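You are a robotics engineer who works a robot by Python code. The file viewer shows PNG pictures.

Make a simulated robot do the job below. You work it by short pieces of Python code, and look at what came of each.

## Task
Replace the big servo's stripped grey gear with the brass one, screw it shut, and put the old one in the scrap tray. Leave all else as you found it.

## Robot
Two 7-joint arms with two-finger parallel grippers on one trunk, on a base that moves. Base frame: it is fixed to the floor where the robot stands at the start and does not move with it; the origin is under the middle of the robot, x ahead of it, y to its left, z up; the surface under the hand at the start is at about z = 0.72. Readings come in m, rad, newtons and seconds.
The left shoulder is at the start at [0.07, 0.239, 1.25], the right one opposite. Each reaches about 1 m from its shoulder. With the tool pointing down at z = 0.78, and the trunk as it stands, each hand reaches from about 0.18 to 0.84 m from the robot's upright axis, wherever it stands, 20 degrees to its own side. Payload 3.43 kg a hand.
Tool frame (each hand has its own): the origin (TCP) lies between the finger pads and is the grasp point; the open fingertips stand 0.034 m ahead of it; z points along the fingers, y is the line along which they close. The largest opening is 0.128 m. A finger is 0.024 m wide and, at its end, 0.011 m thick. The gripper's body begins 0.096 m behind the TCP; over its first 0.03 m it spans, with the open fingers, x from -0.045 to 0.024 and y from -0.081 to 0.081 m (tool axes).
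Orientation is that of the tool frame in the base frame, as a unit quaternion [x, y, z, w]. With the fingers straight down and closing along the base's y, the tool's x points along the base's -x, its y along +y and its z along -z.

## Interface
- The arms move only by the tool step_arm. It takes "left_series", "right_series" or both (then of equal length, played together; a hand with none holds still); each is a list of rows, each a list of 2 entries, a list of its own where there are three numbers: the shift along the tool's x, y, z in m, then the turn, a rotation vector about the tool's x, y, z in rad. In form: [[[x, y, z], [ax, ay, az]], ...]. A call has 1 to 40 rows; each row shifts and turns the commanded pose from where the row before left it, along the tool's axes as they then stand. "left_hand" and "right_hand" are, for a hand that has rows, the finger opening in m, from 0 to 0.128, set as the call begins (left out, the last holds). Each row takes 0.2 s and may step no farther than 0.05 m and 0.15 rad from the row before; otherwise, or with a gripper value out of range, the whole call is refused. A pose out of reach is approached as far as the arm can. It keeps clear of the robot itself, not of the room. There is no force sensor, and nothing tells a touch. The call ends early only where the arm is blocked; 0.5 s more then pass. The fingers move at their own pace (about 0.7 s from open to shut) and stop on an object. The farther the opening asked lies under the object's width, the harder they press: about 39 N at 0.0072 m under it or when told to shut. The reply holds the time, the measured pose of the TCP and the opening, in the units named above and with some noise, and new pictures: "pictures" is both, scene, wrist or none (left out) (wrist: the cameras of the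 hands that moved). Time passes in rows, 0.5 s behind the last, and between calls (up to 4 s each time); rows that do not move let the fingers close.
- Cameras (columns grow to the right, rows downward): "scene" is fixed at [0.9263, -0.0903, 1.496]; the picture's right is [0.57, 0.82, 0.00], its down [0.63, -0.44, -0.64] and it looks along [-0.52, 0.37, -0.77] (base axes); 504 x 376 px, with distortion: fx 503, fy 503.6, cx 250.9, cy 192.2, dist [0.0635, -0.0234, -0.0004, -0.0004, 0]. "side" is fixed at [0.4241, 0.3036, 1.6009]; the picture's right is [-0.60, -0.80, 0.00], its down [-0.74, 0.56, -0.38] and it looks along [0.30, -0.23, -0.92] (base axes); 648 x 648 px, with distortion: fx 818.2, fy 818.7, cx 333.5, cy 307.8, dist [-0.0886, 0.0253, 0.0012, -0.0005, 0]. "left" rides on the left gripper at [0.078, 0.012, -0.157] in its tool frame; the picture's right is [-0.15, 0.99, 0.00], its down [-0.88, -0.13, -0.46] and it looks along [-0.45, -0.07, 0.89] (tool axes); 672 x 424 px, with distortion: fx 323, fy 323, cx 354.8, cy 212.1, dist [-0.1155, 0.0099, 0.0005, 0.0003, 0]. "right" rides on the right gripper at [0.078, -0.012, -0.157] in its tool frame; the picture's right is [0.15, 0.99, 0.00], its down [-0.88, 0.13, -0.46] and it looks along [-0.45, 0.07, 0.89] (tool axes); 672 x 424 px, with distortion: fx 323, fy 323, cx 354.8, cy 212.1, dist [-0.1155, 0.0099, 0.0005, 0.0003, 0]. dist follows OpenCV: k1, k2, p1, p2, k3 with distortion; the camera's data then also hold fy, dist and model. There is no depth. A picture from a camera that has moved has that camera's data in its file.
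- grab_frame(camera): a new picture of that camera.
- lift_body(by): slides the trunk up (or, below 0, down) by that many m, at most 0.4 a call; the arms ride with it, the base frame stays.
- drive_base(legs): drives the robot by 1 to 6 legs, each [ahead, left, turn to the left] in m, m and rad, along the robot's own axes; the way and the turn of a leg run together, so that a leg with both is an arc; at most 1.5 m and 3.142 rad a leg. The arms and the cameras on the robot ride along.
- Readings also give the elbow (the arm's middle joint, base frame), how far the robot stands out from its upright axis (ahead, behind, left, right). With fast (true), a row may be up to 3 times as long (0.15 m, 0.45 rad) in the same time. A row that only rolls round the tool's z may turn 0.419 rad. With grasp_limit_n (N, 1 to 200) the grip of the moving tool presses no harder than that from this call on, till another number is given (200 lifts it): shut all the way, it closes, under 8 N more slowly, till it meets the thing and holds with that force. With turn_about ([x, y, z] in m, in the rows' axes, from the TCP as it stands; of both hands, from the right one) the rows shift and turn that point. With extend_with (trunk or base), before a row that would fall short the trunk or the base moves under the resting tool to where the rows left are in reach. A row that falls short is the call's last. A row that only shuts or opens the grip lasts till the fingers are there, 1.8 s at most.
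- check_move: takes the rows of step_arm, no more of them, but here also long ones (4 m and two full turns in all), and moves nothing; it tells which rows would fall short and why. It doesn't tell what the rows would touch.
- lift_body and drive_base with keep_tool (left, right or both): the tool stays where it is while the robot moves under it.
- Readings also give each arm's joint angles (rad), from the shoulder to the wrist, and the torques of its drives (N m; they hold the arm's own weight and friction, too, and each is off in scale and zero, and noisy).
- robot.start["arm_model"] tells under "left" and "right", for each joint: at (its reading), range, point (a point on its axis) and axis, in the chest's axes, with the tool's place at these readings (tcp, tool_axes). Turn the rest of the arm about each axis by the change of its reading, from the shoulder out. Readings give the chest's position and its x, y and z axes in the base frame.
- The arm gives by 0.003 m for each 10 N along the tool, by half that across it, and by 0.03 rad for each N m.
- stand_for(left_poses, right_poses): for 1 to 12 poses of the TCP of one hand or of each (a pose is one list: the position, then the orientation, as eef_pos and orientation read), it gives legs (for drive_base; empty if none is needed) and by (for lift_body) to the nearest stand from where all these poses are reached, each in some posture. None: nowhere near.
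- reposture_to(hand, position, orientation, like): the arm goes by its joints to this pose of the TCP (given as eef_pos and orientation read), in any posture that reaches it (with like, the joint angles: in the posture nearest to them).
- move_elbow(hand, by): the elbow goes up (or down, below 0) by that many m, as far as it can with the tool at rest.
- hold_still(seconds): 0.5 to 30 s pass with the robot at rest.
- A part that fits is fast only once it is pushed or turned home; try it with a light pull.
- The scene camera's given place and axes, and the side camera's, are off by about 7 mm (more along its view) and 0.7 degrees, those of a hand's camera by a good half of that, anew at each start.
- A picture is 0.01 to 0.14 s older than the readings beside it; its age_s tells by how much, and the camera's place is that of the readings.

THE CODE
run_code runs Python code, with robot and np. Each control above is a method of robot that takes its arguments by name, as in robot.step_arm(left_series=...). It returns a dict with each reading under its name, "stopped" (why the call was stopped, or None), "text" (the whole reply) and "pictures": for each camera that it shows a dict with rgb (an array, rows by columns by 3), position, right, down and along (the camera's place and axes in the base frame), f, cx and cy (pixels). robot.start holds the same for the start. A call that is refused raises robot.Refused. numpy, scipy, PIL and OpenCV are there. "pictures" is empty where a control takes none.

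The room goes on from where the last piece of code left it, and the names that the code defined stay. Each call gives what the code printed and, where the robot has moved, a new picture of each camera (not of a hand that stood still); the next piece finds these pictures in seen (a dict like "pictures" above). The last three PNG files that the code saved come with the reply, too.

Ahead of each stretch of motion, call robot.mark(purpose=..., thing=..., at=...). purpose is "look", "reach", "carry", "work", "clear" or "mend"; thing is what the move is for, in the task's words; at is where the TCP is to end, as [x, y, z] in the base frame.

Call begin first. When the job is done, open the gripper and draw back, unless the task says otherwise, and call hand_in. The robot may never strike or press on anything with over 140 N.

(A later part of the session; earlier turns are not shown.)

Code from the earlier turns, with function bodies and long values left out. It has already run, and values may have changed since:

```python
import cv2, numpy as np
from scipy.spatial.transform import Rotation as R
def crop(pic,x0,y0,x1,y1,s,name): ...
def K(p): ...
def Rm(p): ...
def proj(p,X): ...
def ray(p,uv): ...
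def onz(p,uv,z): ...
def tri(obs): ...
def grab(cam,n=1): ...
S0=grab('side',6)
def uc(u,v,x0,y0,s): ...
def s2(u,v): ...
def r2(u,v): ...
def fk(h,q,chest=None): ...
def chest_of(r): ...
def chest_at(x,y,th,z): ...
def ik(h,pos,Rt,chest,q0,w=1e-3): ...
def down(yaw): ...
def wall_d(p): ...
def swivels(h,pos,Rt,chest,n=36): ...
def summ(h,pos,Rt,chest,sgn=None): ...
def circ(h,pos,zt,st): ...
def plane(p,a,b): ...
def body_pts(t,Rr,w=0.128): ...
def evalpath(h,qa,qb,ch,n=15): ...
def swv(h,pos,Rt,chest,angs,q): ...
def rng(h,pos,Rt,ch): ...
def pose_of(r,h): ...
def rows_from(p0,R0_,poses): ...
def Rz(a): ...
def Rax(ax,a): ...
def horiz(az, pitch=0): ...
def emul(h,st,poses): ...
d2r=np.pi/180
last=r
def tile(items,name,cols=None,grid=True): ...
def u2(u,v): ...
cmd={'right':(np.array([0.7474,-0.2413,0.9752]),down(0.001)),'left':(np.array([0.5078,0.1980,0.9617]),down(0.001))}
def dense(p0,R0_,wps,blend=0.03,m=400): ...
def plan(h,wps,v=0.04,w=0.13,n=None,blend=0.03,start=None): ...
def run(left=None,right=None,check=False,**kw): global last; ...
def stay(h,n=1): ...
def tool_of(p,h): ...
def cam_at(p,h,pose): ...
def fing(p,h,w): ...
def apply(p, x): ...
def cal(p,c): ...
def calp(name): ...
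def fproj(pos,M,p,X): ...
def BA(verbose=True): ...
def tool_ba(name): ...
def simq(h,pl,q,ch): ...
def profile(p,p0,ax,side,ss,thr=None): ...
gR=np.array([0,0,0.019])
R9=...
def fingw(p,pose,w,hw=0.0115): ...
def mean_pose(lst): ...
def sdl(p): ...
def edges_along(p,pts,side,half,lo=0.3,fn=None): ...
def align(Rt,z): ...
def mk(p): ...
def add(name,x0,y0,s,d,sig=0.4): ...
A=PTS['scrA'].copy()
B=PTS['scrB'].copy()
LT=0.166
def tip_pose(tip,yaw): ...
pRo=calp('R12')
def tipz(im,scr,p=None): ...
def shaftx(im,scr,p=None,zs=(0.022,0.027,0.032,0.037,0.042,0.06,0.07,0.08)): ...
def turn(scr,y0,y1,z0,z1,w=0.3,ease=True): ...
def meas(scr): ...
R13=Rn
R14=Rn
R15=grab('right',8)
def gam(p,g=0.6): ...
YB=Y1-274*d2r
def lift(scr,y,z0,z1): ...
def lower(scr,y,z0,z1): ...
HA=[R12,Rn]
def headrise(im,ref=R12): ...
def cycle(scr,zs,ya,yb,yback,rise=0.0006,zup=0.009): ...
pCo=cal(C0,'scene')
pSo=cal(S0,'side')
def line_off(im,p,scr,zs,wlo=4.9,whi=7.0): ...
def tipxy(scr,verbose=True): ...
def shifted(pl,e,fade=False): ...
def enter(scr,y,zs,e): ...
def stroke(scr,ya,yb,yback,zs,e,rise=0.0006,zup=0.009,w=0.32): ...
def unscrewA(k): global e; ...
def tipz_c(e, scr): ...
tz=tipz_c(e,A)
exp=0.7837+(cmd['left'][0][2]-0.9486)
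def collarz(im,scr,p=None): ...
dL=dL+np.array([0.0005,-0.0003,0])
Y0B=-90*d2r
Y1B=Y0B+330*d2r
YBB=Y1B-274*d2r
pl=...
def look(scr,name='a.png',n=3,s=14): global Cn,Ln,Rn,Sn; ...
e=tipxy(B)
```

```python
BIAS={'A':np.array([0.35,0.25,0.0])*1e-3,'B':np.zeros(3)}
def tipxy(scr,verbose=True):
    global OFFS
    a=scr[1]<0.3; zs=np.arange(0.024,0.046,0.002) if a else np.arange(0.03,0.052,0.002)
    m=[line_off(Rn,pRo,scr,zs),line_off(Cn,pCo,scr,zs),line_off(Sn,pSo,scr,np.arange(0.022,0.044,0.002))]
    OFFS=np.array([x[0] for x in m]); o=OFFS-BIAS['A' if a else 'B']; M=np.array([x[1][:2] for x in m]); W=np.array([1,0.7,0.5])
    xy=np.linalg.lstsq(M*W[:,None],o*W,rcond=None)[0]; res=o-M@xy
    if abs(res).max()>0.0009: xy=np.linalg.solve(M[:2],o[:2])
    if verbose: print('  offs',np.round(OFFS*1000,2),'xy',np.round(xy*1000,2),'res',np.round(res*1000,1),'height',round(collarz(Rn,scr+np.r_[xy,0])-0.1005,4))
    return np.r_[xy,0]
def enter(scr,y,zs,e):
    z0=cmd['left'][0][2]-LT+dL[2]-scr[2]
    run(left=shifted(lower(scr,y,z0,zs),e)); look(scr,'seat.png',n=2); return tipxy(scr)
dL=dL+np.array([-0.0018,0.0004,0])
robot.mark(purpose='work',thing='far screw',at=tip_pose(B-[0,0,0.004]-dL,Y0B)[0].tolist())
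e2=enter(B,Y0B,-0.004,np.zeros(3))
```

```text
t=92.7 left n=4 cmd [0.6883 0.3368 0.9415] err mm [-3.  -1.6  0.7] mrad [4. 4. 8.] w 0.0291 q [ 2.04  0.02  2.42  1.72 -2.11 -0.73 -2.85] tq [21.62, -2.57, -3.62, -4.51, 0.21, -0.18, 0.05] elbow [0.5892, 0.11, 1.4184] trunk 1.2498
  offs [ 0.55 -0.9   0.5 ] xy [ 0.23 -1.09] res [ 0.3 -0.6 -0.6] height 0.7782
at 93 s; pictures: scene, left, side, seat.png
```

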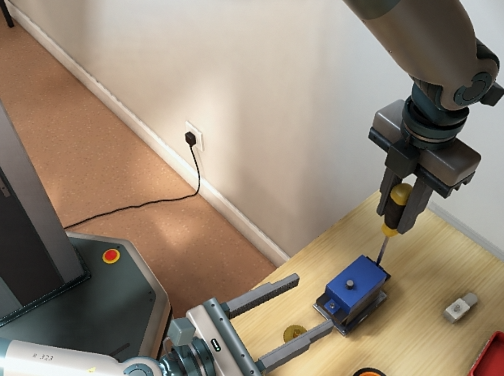

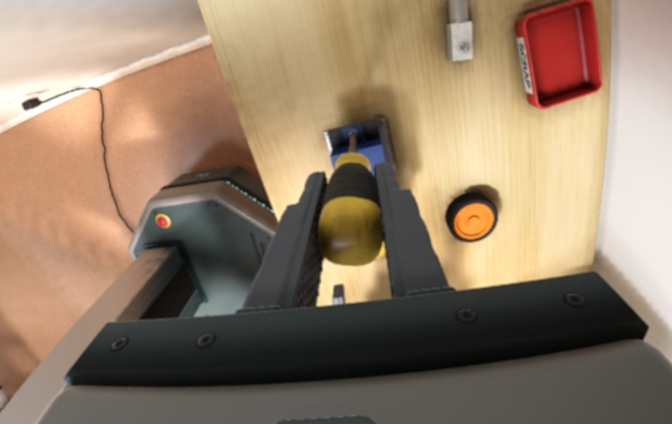

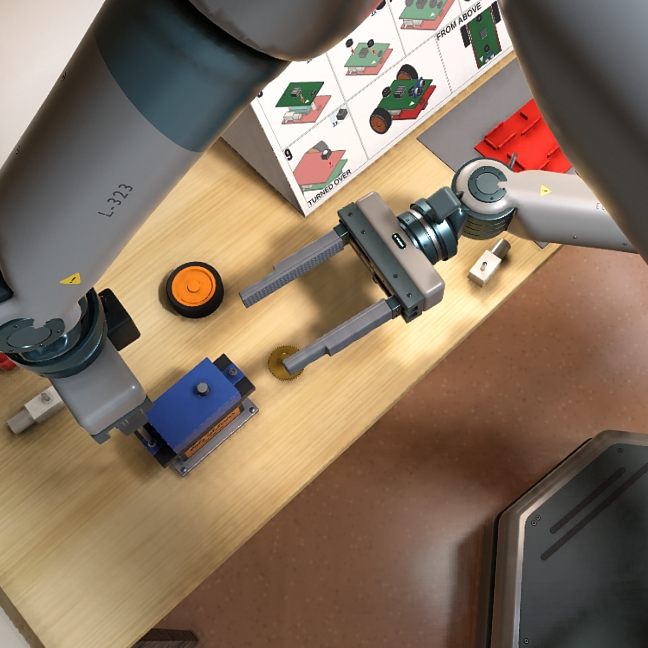

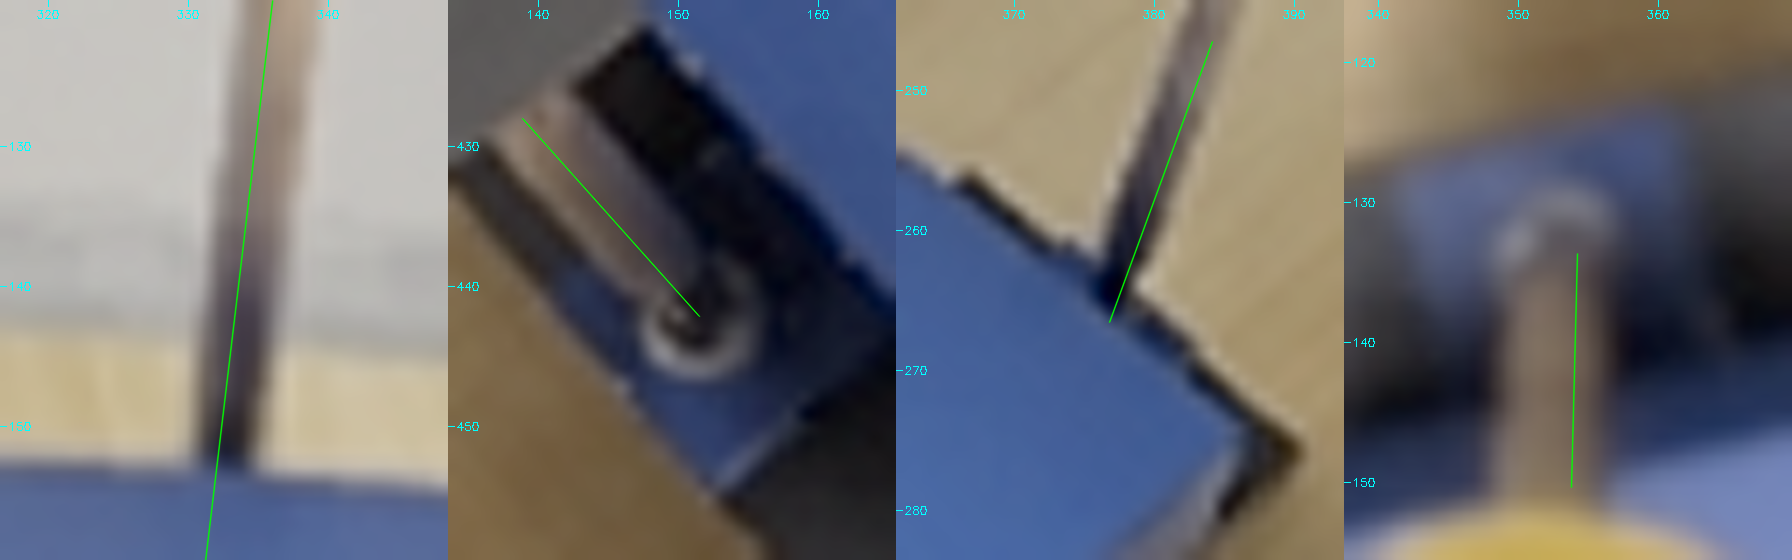

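```python
dL=dL+np.array([0,-0.0004,0])
run(left=turn(B,Y0B,Y0B+1.4,-0.004,-0.004,w=0.14,ease=False)+turn(B,Y0B+1.4,Y1B,-0.004,-0.0036,w=0.32))
look(B,'seat.png'); tipxy(B); seatB=OFFS.copy()
run(left=lift(B,Y1B,-0.0036,0.0075)+turn(B,Y1B,YBB,0.0075,0.0075,w=0.41))
look(B); e=tipxy(B); HB=[S0,Sn]
```

```text
t=98.2 left n=25 cmd [0.6883 0.3372 0.9419] err mm [-2.3 -0.4  0.8] mrad [-1.  6.  6.] w 0.0291 q [ 1.7  -0.2   1.95  1.71 -1.66 -1.21  2.72] tq [23.42, -1.09, -7.54, -1.48, 0.41, 0.27, 0.0] elbow [0.6215, 0.0268, 1.2969] trunk 1.2536
  offs [ 0.45 -0.65  0.25] xy [ 0.2  -0.73] res [ 0.2 -0.5 -0.5] height 0.778
t=102.0 left n=16 cmd [0.6883 0.3372 0.953 ] err mm [-1.7 -0.7 -2. ] mrad [2. 6. 9.] w 0.0291 q [ 1.94 -0.08  2.24  1.72 -1.92 -0.92 -1.98] tq [25.06, -2.58, -6.72, -3.13, 0.32, -0.17, -0.06] elbow [0.6048, 0.0696, 1.3825] trunk 1.2496
  offs [ 0.75 -0.2   0.35] xy [ 0.55 -0.67] res [ 0.2 -0.4 -0.4] height 0.7868
at 102 s; pictures: scene, left, side, seat.png, a.png
```

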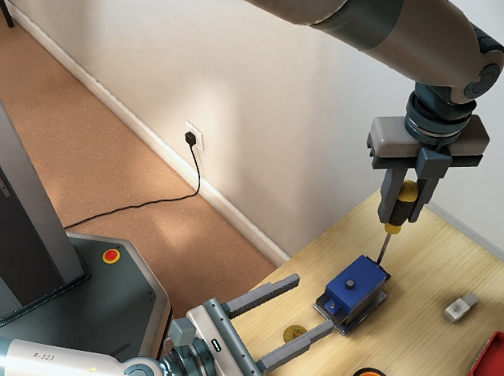

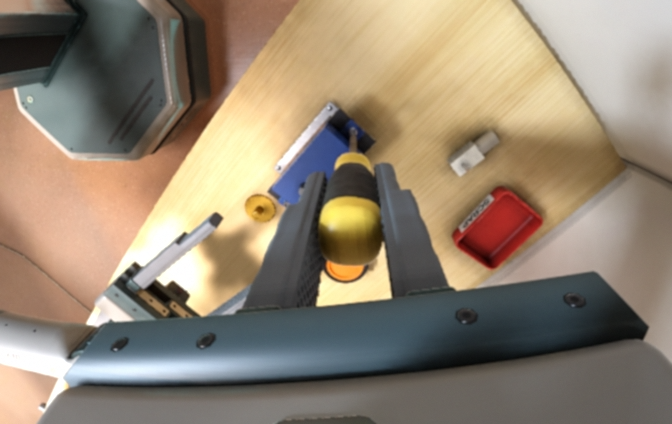

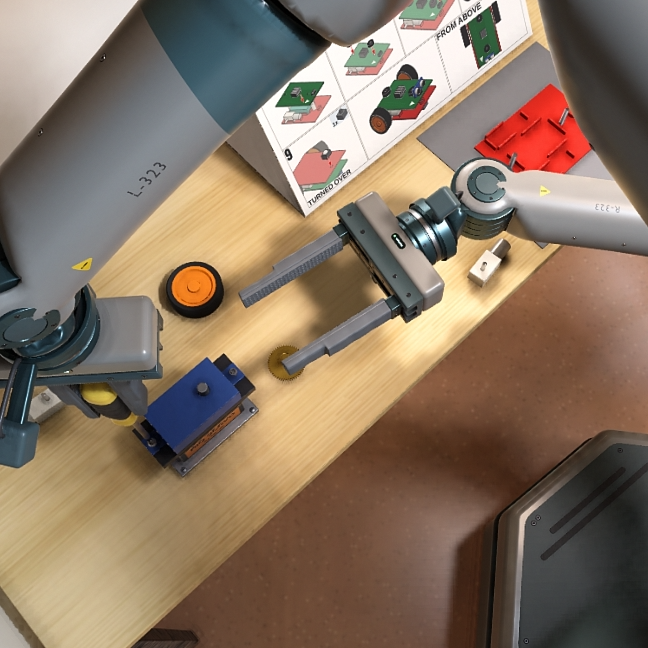

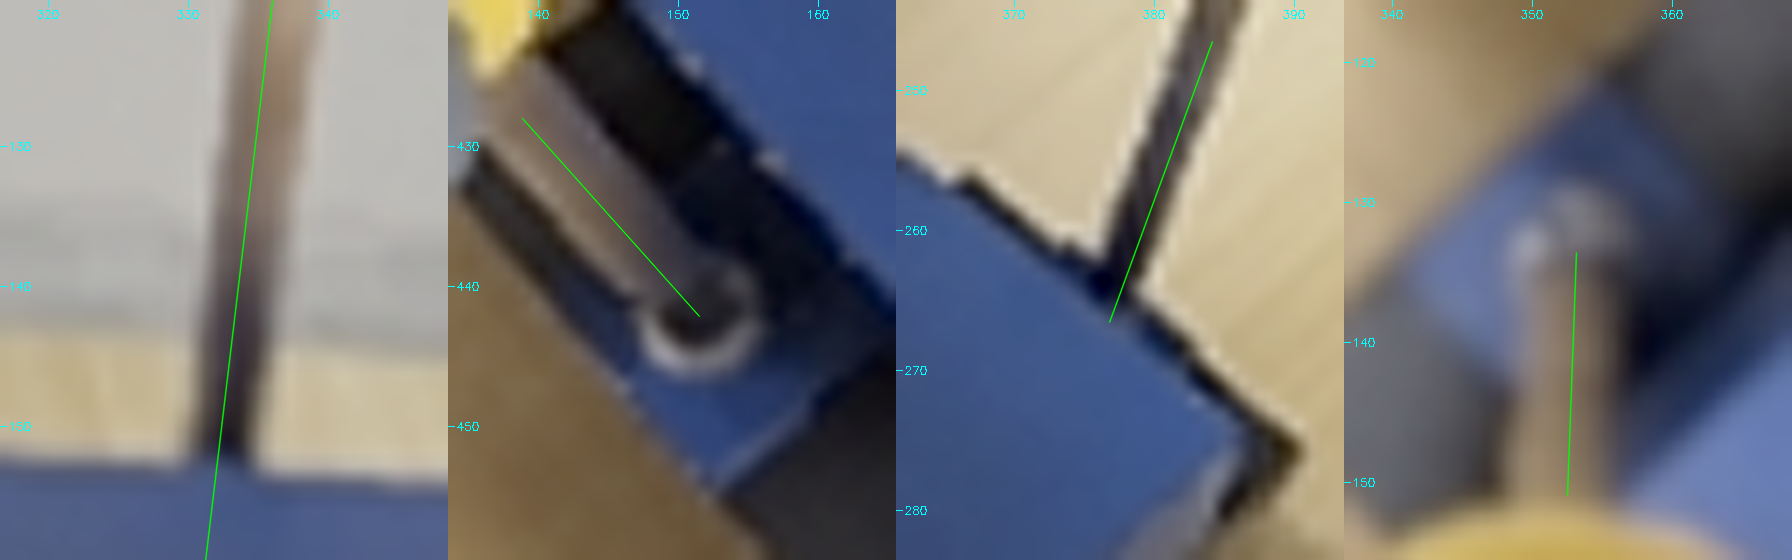

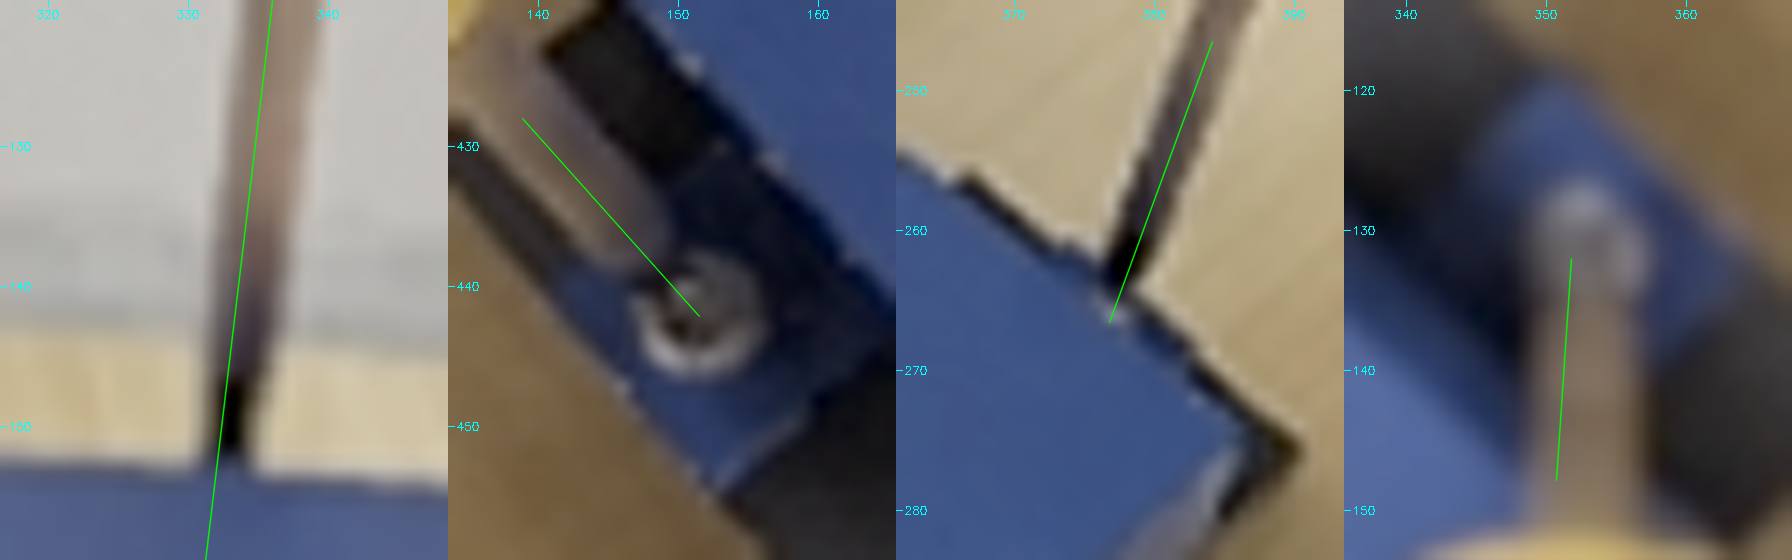

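```python
BIAS['B']=np.array([0.5,-0.7,0.3])*1e-3
e=tipxy(B); hB=[]; kB=1
def height(scr,e): return collarz(Rn,scr+e)-0.1005
def unscrewB(k):
    global e,kB
    for i in range(k):
        zs=-0.004+min(0.0028,0.0006+0.000525*(kB-1))
        e2=enter(B,YBB,zs,e); hB.append(round(height(B,e2),4))
        if np.linalg.norm(e2)>0.001: print('not seated'); break
        e=stroke(B,YBB,Y1B,YBB,zs,e); kB+=1; HB.append(Sn)
    print(kB,hB)
    tile([(gam(x),151,441,(9,9),20) for x in HB],'heads.png',4)
unscrewB(3)
```

```text
offs [ 0.75 -0.2   0.35] xy [0.33 0.15] res [-0.1  0.1  0.2] height 0.7867
t=102.9 left n=4 cmd [0.6879 0.3371 0.9421] err mm [-0.3  0.   0.7] mrad [-1.  9. 13.] w 0.0291 q [ 1.92 -0.08  2.25  1.72 -1.9  -0.92 -1.98] tq [24.19, -1.79, -6.55, -3.76, 0.43, 0.11, 0.0] elbow [0.6089, 0.0716, 1.3774] trunk 1.2498
  offs [ 0.45 -0.65  0.4 ] xy [-0.02 -0.02] res [-0.   0.1  0.1] height 0.7779
t=110.0 left n=32 cmd [0.6883 0.3372 0.9537] err mm [-1.3  0.1 -2.3] mrad [1. 2. 9.] w 0.0291 q [ 1.93 -0.09  2.23  1.73 -1.9  -0.93 -1.99] tq [26.87, -3.29, -7.18, -3.91, 0.29, -0.01, 0.0] elbow [0.6075, 0.0648, 1.3846] trunk 1.249
  offs [ 0.85 -0.3   0.25] xy [0.37 0.12] res [-0.  0.  0.] height 0.7873
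t=111.2 left n=4 cmd [0.6879 0.3371 0.9426] err mm [-2.2  0.2  0.6] mrad [ 2. -1.  9.] w 0.0291 q [ 1.92 -0.09  2.24  1.73 -1.88 -0.92 -2.  ] tq [22.53, -1.6, -4.97, -2.0, 0.1, -0.1, -0.01] elbow [0.6053, 0.067, 1.3764] trunk 1.248
  offs [ 0.45 -1.05  0.45] xy [-0.12 -0.28] res [ 0.1 -0.1 -0.1] height 0.7784
t=118.2 left n=32 cmd [0.6883 0.3372 0.9542] err mm [-1.8 -1.6 -2.6] mrad [ 2.  1. 13.] w 0.0291 q [ 1.92 -0.09  2.22  1.73 -1.89 -0.94 -1.99] tq [26.04, -2.06, -7.77, -3.4, 0.12, -0.06, -0.07] elbow [0.6084, 0.0641, 1.3802] trunk 1.2498
  offs [ 0.45 -0.4   0.4 ] xy [0.05 0.12] res [-0.1  0.2  0.2] height 0.7866
t=119.3 left n=4 cmd [0.6882 0.3371 0.9431] err mm [-1.3 -1.   1.1] mrad [0. 0. 5.] w 0.0291 q [ 1.91 -0.09  2.23  1.72 -1.88 -0.93 -2.01] tq [22.91, -0.84, -4.88, -3.12, 0.11, 0.02, 0.04] elbow [0.6107, 0.0697, 1.3732] trunk 1.25
  offs [ 0.6 -0.7  0.3] xy [ 0.08 -0.04] res [ 0. -0. -0.] height 0.7788
t=126.2 left n=32 cmd [0.6883 0.3372 0.9547] err mm [-1.2 -1.5 -5.1] mrad [ 4.  1. 13.] w 0.0291 q [ 1.94 -0.08  2.25  1.73 -1.91 -0.9  -1.98] tq [26.7, -2.8, -6.9, -3.46, 0.16, -0.09, -0.06] elbow [0.6061, 0.0699, 1.3856] trunk 1.252
  offs [ 0.65 -0.45  0.5 ] xy [ 0.2  -0.06] res [-0.   0.1  0.1] height 0.7857
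4 [np.float64(0.7779), np.float64(0.7784), np.float64(0.7788)]
at 126 s; pictures: scene, side, seat.png, a.png, heads.png
```

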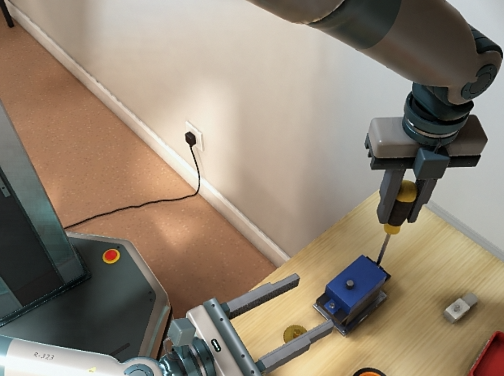

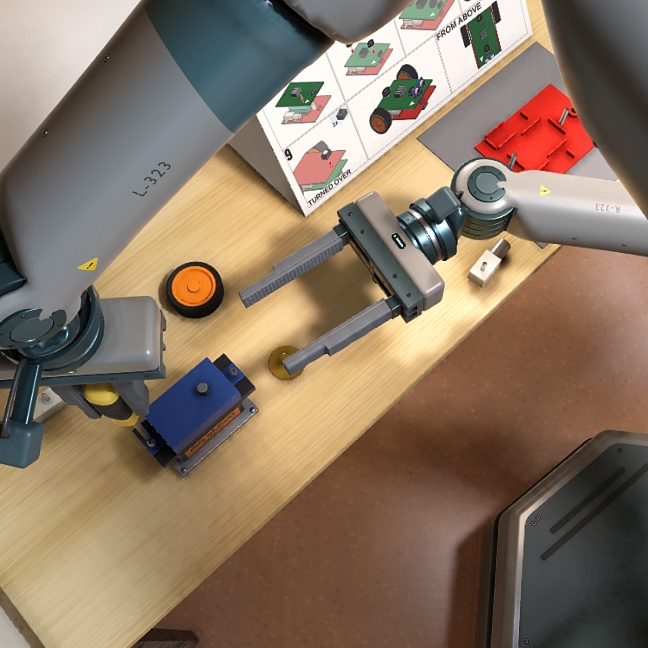

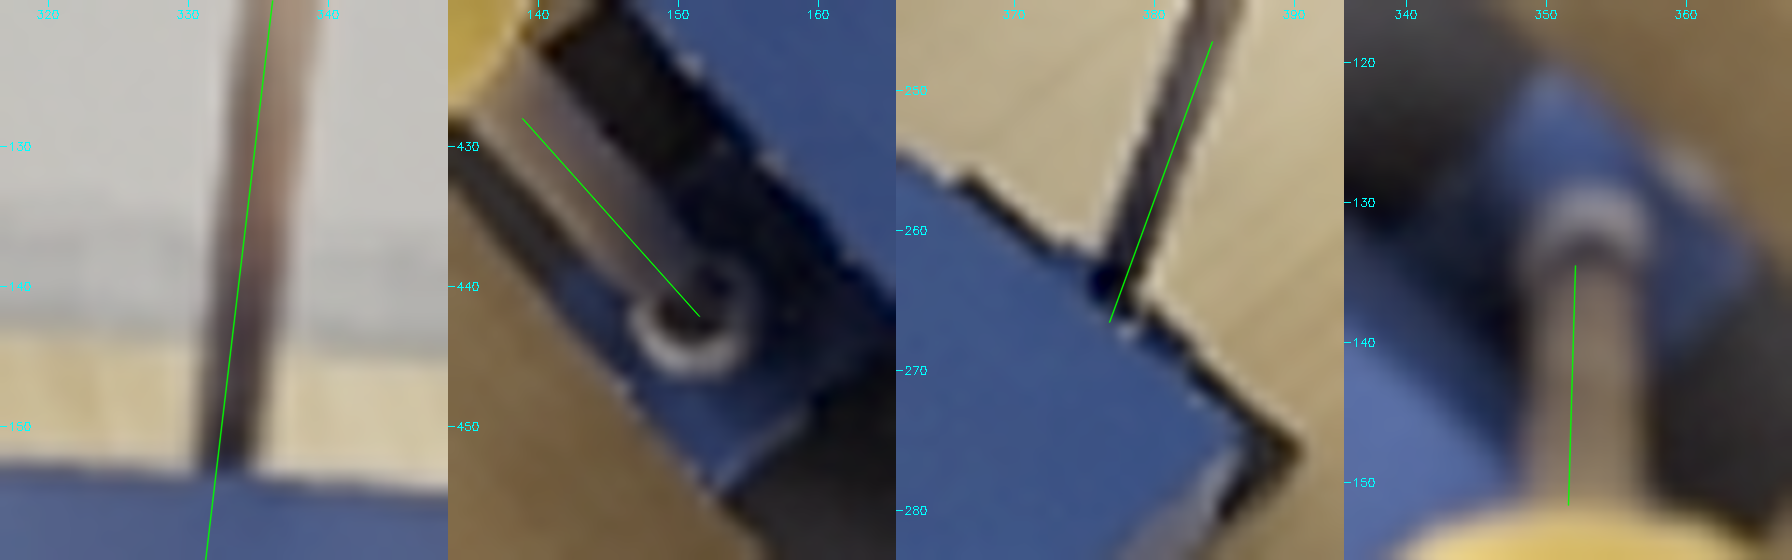

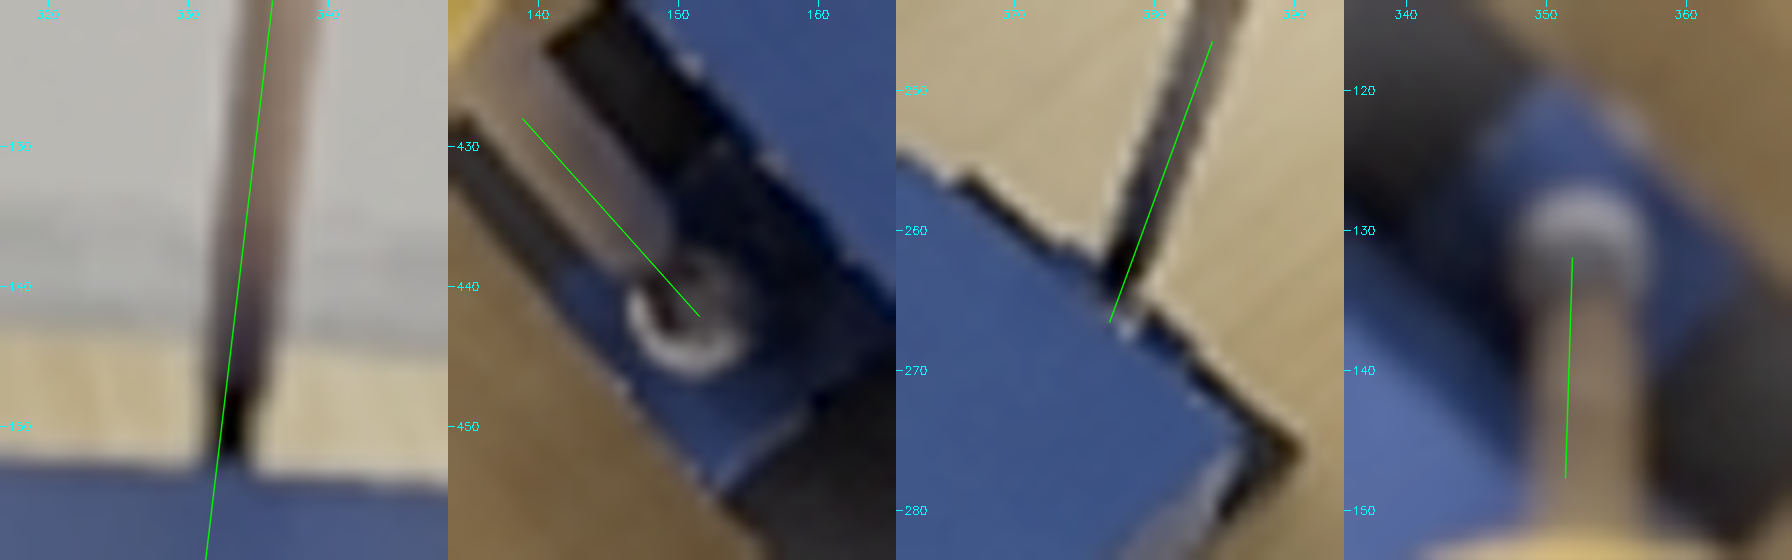

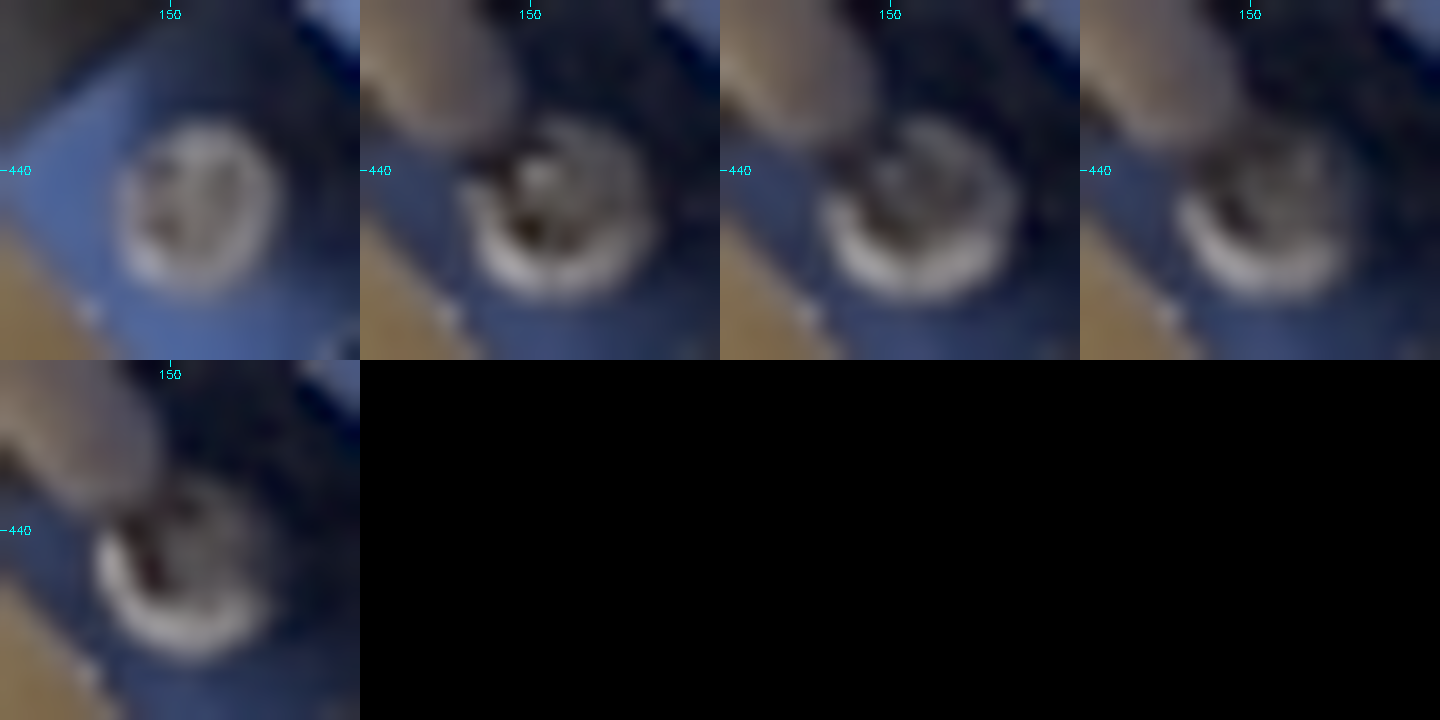

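```python
def syncz(scr,e):
    global dL
    d=height(scr,e)-(cmd['left'][0][2]+dL[2]-LT+(0.0028 if scr[1]<0.3 else 0.0037)); print('  z drift',round(d*1000,1))
    if abs(d)<0.005: dL=dL+[0,0,d]
syncz(B,e); unscrewB(1); syncz(B,e)
zs=-0.004+0.0027
e2=enter(B,YBB,zs,e); hB.append(round(height(B,e2),4))
assert np.linalg.norm(e2)<0.001
run(left=shifted(turn(B,YBB,Y1B,zs,zs,w=0.32),e,True)); look(B); e2=tipxy(B); hB.append(round(height(B,e2),4)); print(hB)
```

```text
z drift -2.8
t=127.5 left n=4 cmd [0.6881 0.3373 0.9465] err mm [-3.2 -1.9 -3. ] mrad [4. 1. 9.] w 0.0291 q [ 1.91 -0.1   2.22  1.73 -1.87 -0.94 -2.01] tq [23.05, -1.87, -6.19, -2.67, 0.2, -0.19, -0.05] elbow [0.6089, 0.064, 1.3741] trunk 1.2489
  offs [ 0.1  -0.95  0.3 ] xy [-0.37  0.02] res [-0.   0.1  0.1] height 0.7796
t=134.4 left n=32 cmd [0.6883 0.3372 0.9581] err mm [-2.8  0.2 -4.4] mrad [ 4.  1. 16.] w 0.0291 q [ 1.94 -0.09  2.23  1.73 -1.9  -0.92 -1.99] tq [26.33, -3.28, -7.19, -3.58, 0.11, -0.24, 0.01] elbow [0.6068, 0.0666, 1.3849] trunk 1.2506
  offs [-0.1  -0.55 -0.35] xy [-0.48  0.79] res [-0.1  0.2  0.2] height 0.7892
5 [np.float64(0.7779), np.float64(0.7784), np.float64(0.7788), np.float64(0.7796)]
  z drift 0.1
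t=135.5 left n=4 cmd [0.6887 0.3364 0.9469] err mm [-3.8 -0.3 -2. ] mrad [ 6.  0. 16.] w 0.0291 q [ 1.93 -0.08  2.25  1.73 -1.9  -0.9  -1.99] tq [23.39, -2.19, -5.29, -3.31, 0.13, -0.21, 0.0] elbow [0.6076, 0.0686, 1.3818] trunk 1.2502
  offs [ 0.25 -1.35  0.65] xy [-0.33 -0.51] res [ 0.1 -0.1 -0.1] height 0.7801
t=139.2 left n=16 cmd [0.6883 0.3372 0.9469] err mm [-3.7 -0.4 -2.3] mrad [1. 5. 9.] w 0.0291 q [ 1.72 -0.2   1.95  1.72 -1.67 -1.21  2.72] tq [24.0, -0.04, -6.6, -1.46, 0.29, 0.04, -0.13] elbow [0.6224, 0.024, 1.298] trunk 1.248
  offs [ 0.15 -1.2   0.65] xy [-0.37 -0.39] res [-0.  0.  0.] height 0.7803
[np.float64(0.7779), np.float64(0.7784), np.float64(0.7788), np.float64(0.7796), np.float64(0.7801), np.float64(0.7803)]
at 139 s; pictures: scene, left, side, heads.png, seat.png, a.png
```

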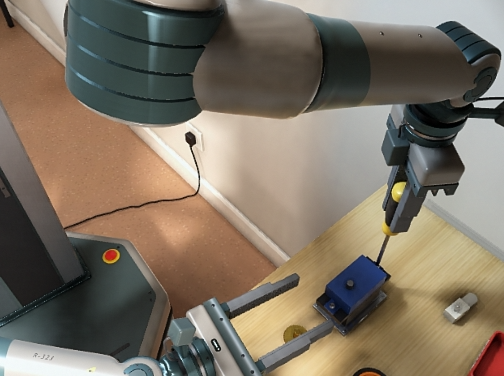

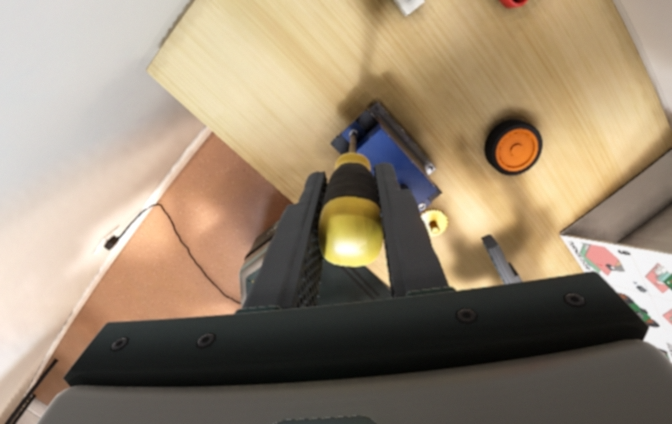

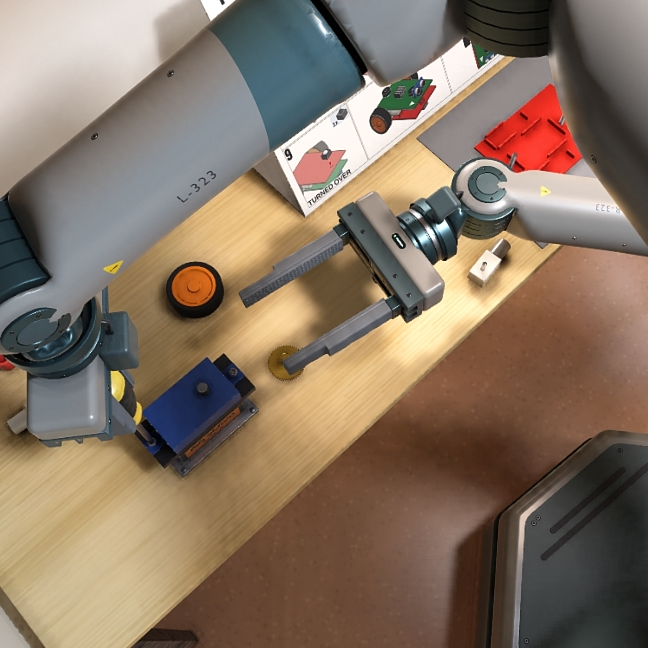

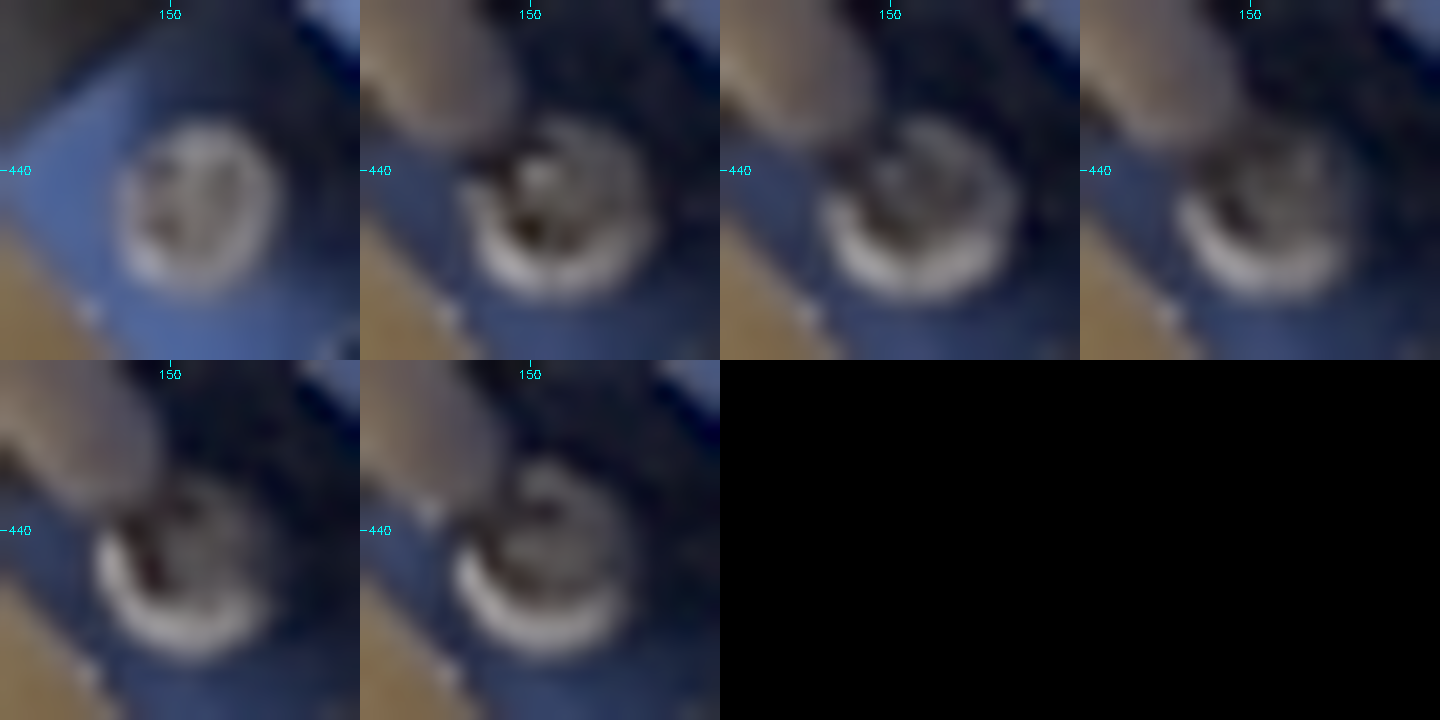

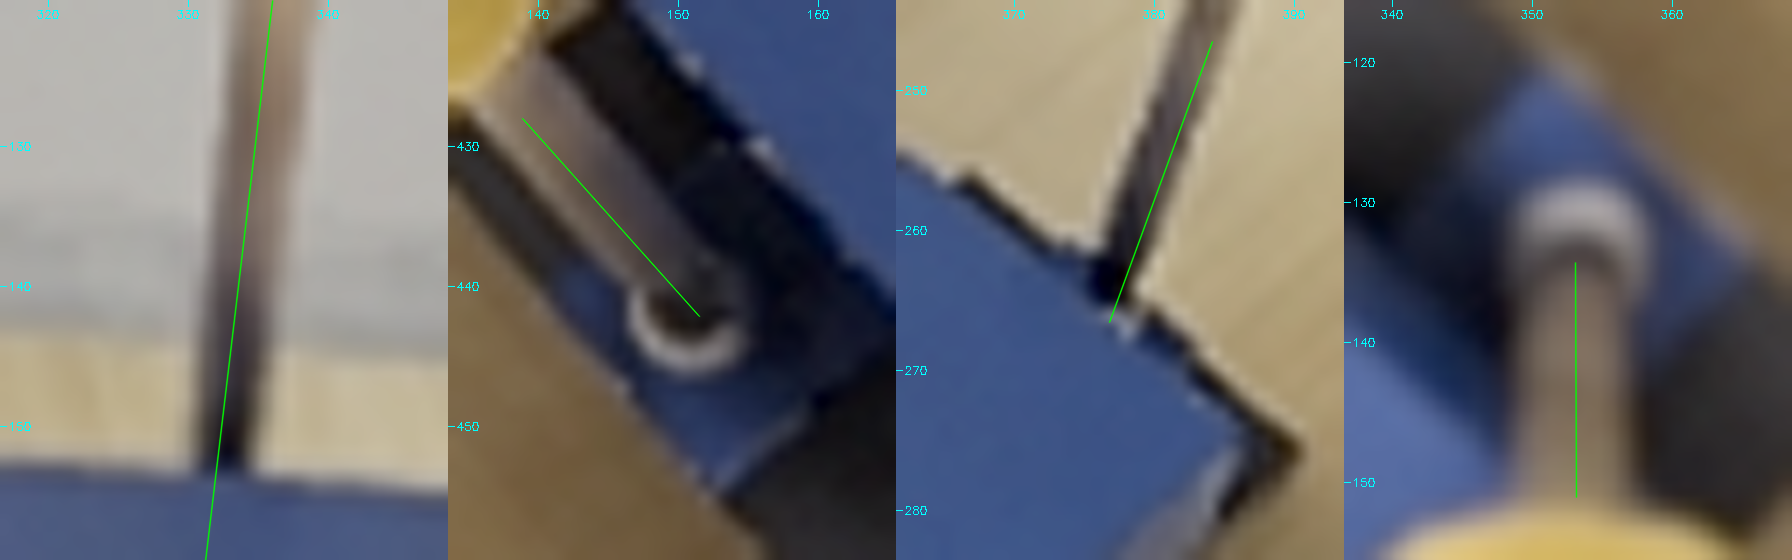

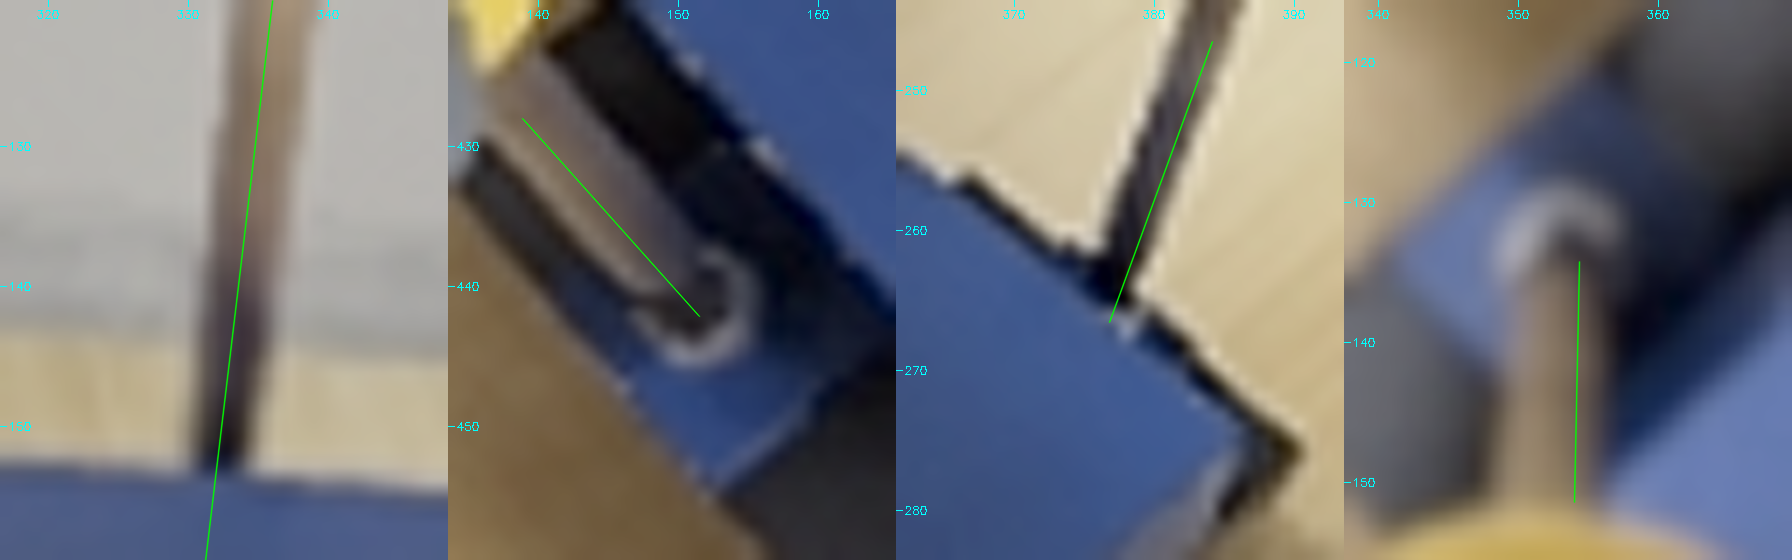

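```python
def sync(h,gain=0.7,pic=None):
    """pull the tracked commanded pose toward the readings (free air only)"""
    pic=pic or grab(h,1); t,Rr=mean_pose([tool_of(pic,h),pose_of(last,h)])
    dp=(t-cmd[h][0]); dr=R.from_matrix(Rr@cmd[h][1].T).as_rotvec()
    cmd[h]=(cmd[h][0]+gain*dp,R.from_rotvec(dr*gain*0.8).as_matrix()@cmd[h][1]); print('  sync',h,np.round(dp*1000,1),np.round(dr*1000))
    return gain*dp
print(dL)
off=np.array([-0.0028,-0.0005,-0.0052]); cmd['left']=(cmd['left'][0]+off,Rz(0.012)@cmd['left'][1]); dL=dL-off
print(dL); sync('right')
HL2=(np.array([0.698,0.2275,0.981]),down(175*d2r))
RH2=horiz(85*d2r,3.5*d2r); HR2=(HL2[0]-[0,0,0.016]-RH2@gR,RH2)
p0=cmd['left'][0]
plL=plan('left',[(np.array([p0[0],p0[1],0.994]),Rz(-0.06)@cmd['left'][1]),(np.array([0.697,0.235,0.994]),down(178*d2r)),HL2],v=0.025,blend=0.012)
plR=plan('right',[(HR2[0]-RH2[:,2]*0.065,RH2)],n=len(plL)-1)
plR+=plan('right',[HR2],v=0.022,start=plR[-1])
print(len(plL),len(plR),np.round([p-[0,0,LT] for p,_ in plL],3))
t=run(left=plL,right=plR,check=True); print(t)
if 'every row' in t:
    robot.mark(purpose='carry',thing='screwdriver to the right hand',at=HL2[0].tolist())
    run(left=plL,right=plR,right_hand=0.06)
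    Ra=grab('right',3);La=grab('left',3)
    tile([(Ra,360,190,(70,130),4),(La,355,190,(70,130),4)],'a.png')
```

```text
[-0.0035 -0.0006 -0.0066]
[-0.0007 -0.0001 -0.0014]
  sync right [ 1.1 -0.5 -1.1] [-5.  4.  1.]
13 17 [[0.685 0.337 0.785]
 [0.685 0.337 0.804]
 [0.686 0.335 0.827]
 [0.687 0.323 0.828]
 [0.688 0.311 0.828]
 [0.69  0.299 0.828]
 [0.691 0.287 0.828]
 [0.692 0.275 0.828]
 [0.694 0.263 0.828]
 [0.695 0.251 0.828]
 [0.697 0.239 0.828]
 [0.698 0.23  0.82 ]
 [0.698 0.228 0.815]]
every row is in reach
t=143.2 left n=17 cmd [0.698  0.2275 0.981 ] err mm [ 1.9 -0.6  0.5] mrad [ 0.  2. -1.] w 0.0291 q [ 1.88 -0.41  2.07  1.85 -1.75 -1.14  1.73] tq [25.37, 0.23, -9.24, -2.75, 0.21, -0.12, -0.01] elbow [0.5883, -0.0644, 1.3549] trunk 1.2492
t=143.2 right n=17 cmd [0.6963 0.2086 0.9662] err mm [-0.9 -0.8  1.6] mrad [4. 0. 0.] w 0.0598 q [ 0.66 -0.19 -0.91  1.27 -1.64  0.59 -1.04] tq [20.59, -11.12, 2.99, 9.41, 0.33, -0.46, -0.3] elbow [0.4692, -0.2925, 0.935] trunk 1.2492
at 143 s; pictures: scene, right, left, side, a.png
```

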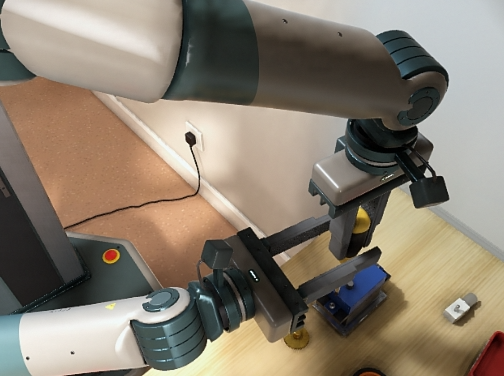

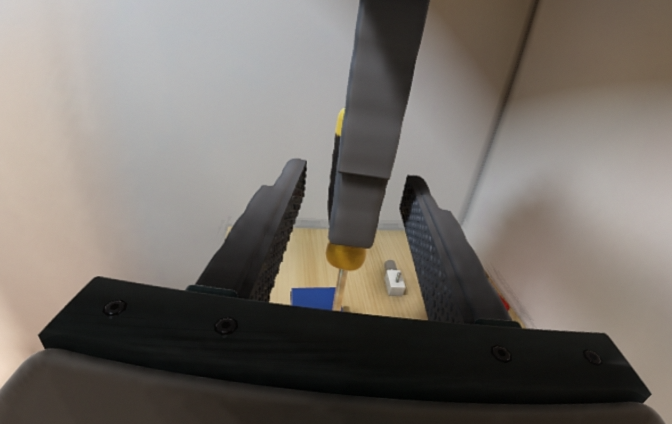

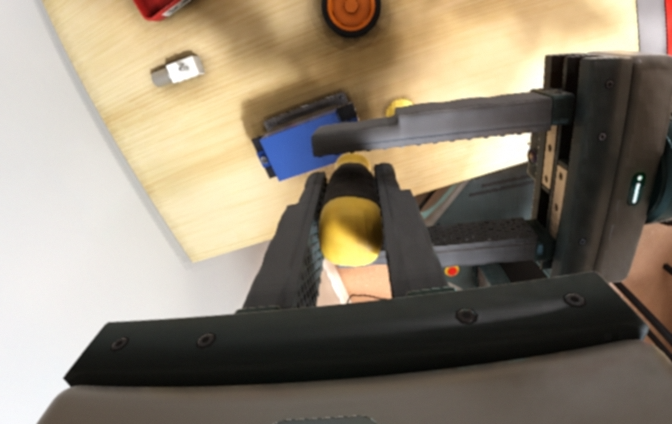

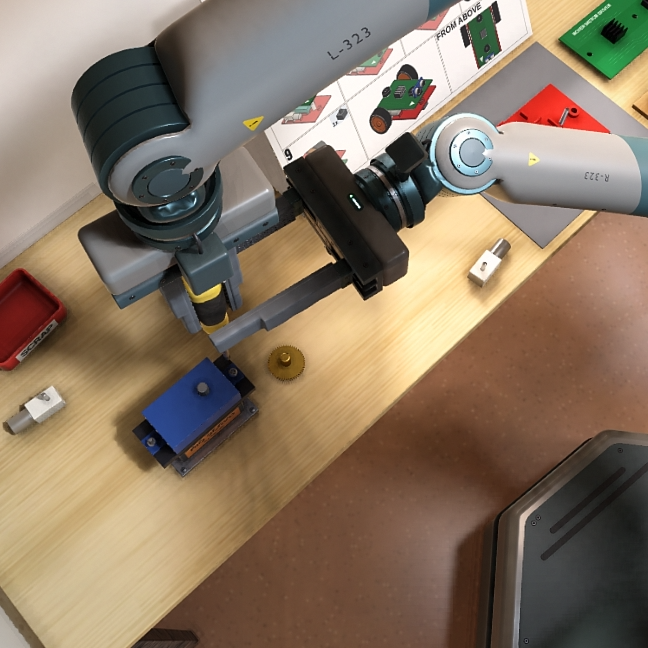

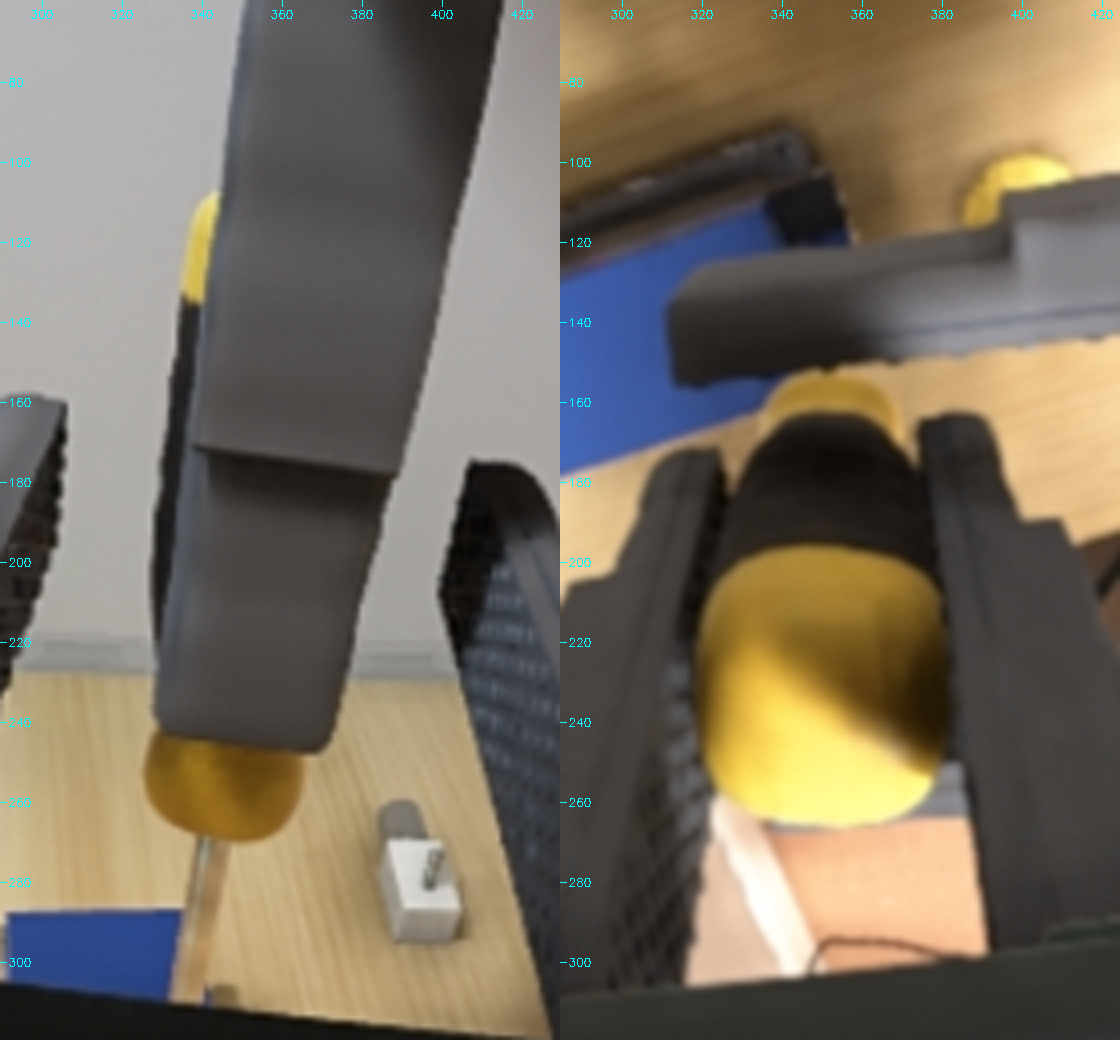

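```python
HR2=(HR2[0]+RH2[:,1]*0.001+[0,0,-0.0015],RH2)
run(right=[HR2],right_hand=0.041)
r=run(right=stay('right'),right_hand=0.0)
assert 0.028<r['right_width']<0.035
Rb=grab('right',3);Lb=grab('left',3)
robot.mark(purpose='clear',thing='screwdriver',at=(HL2[0]+[0,0,0.08]).tolist())
run(left=stay('left'),left_hand=0.05)
Rc=grab('right',2)
run(left=plan('left',[(HL2[0]+[0,0,0.082],HL2[1])],v=0.03))
Rd=grab('right',3); Ld=grab('left',3)
tile([(x,360,180,(60,130),3) for x in (R9,Rb,Rc,Rd)],'a.png')
```

```text
t=143.9 right n=1 cmd [0.6973 0.2085 0.9647] err mm [-1.2 -0.3 -0.2] mrad [1. 1. 1.] w 0.0408 q [ 0.66 -0.18 -0.91  1.26 -1.63  0.59 -1.04] tq [19.25, -10.12, 2.94, 8.89, 0.48, -0.35, -0.21] elbow [0.4691, -0.2942, 0.9315] trunk 1.2492
t=144.5 right n=1 cmd [0.6973 0.2085 0.9647] err mm [-0.8  0.1  0. ] mrad [ 2.  0. -2.] w 0.0328 q [ 0.66 -0.19 -0.91  1.26 -1.64  0.59 -1.04] tq [18.92, -11.45, 1.91, 10.16, 0.51, -0.25, -0.25] elbow [0.4691, -0.2942, 0.9315] trunk 1.2492
t=145.1 left n=1 cmd [0.698  0.2275 0.981 ] err mm [ 1.2 -0.2  0.8] mrad [-2.  8.  1.] w 0.0497 q [ 1.88 -0.41  2.07  1.85 -1.76 -1.14  1.73] tq [25.32, 0.57, -8.8, -3.03, 0.32, -0.11, 0.01] elbow [0.5898, -0.0657, 1.3548] trunk 1.2492
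t=147.2 left n=5 cmd [0.698  0.2275 1.063 ] err mm [ 0.7 -1.   0.4] mrad [-2.  8.  1.] w 0.0497 q [ 2.14 -0.35  2.24  1.84 -2.04 -1.05  1.87] tq [24.12, 0.31, -7.56, -4.71, 0.12, -0.27, 0.05] elbow [0.5563, -0.0428, 1.4527] trunk 1.2495
at 147 s; pictures: scene, right, left, side, a.png
```

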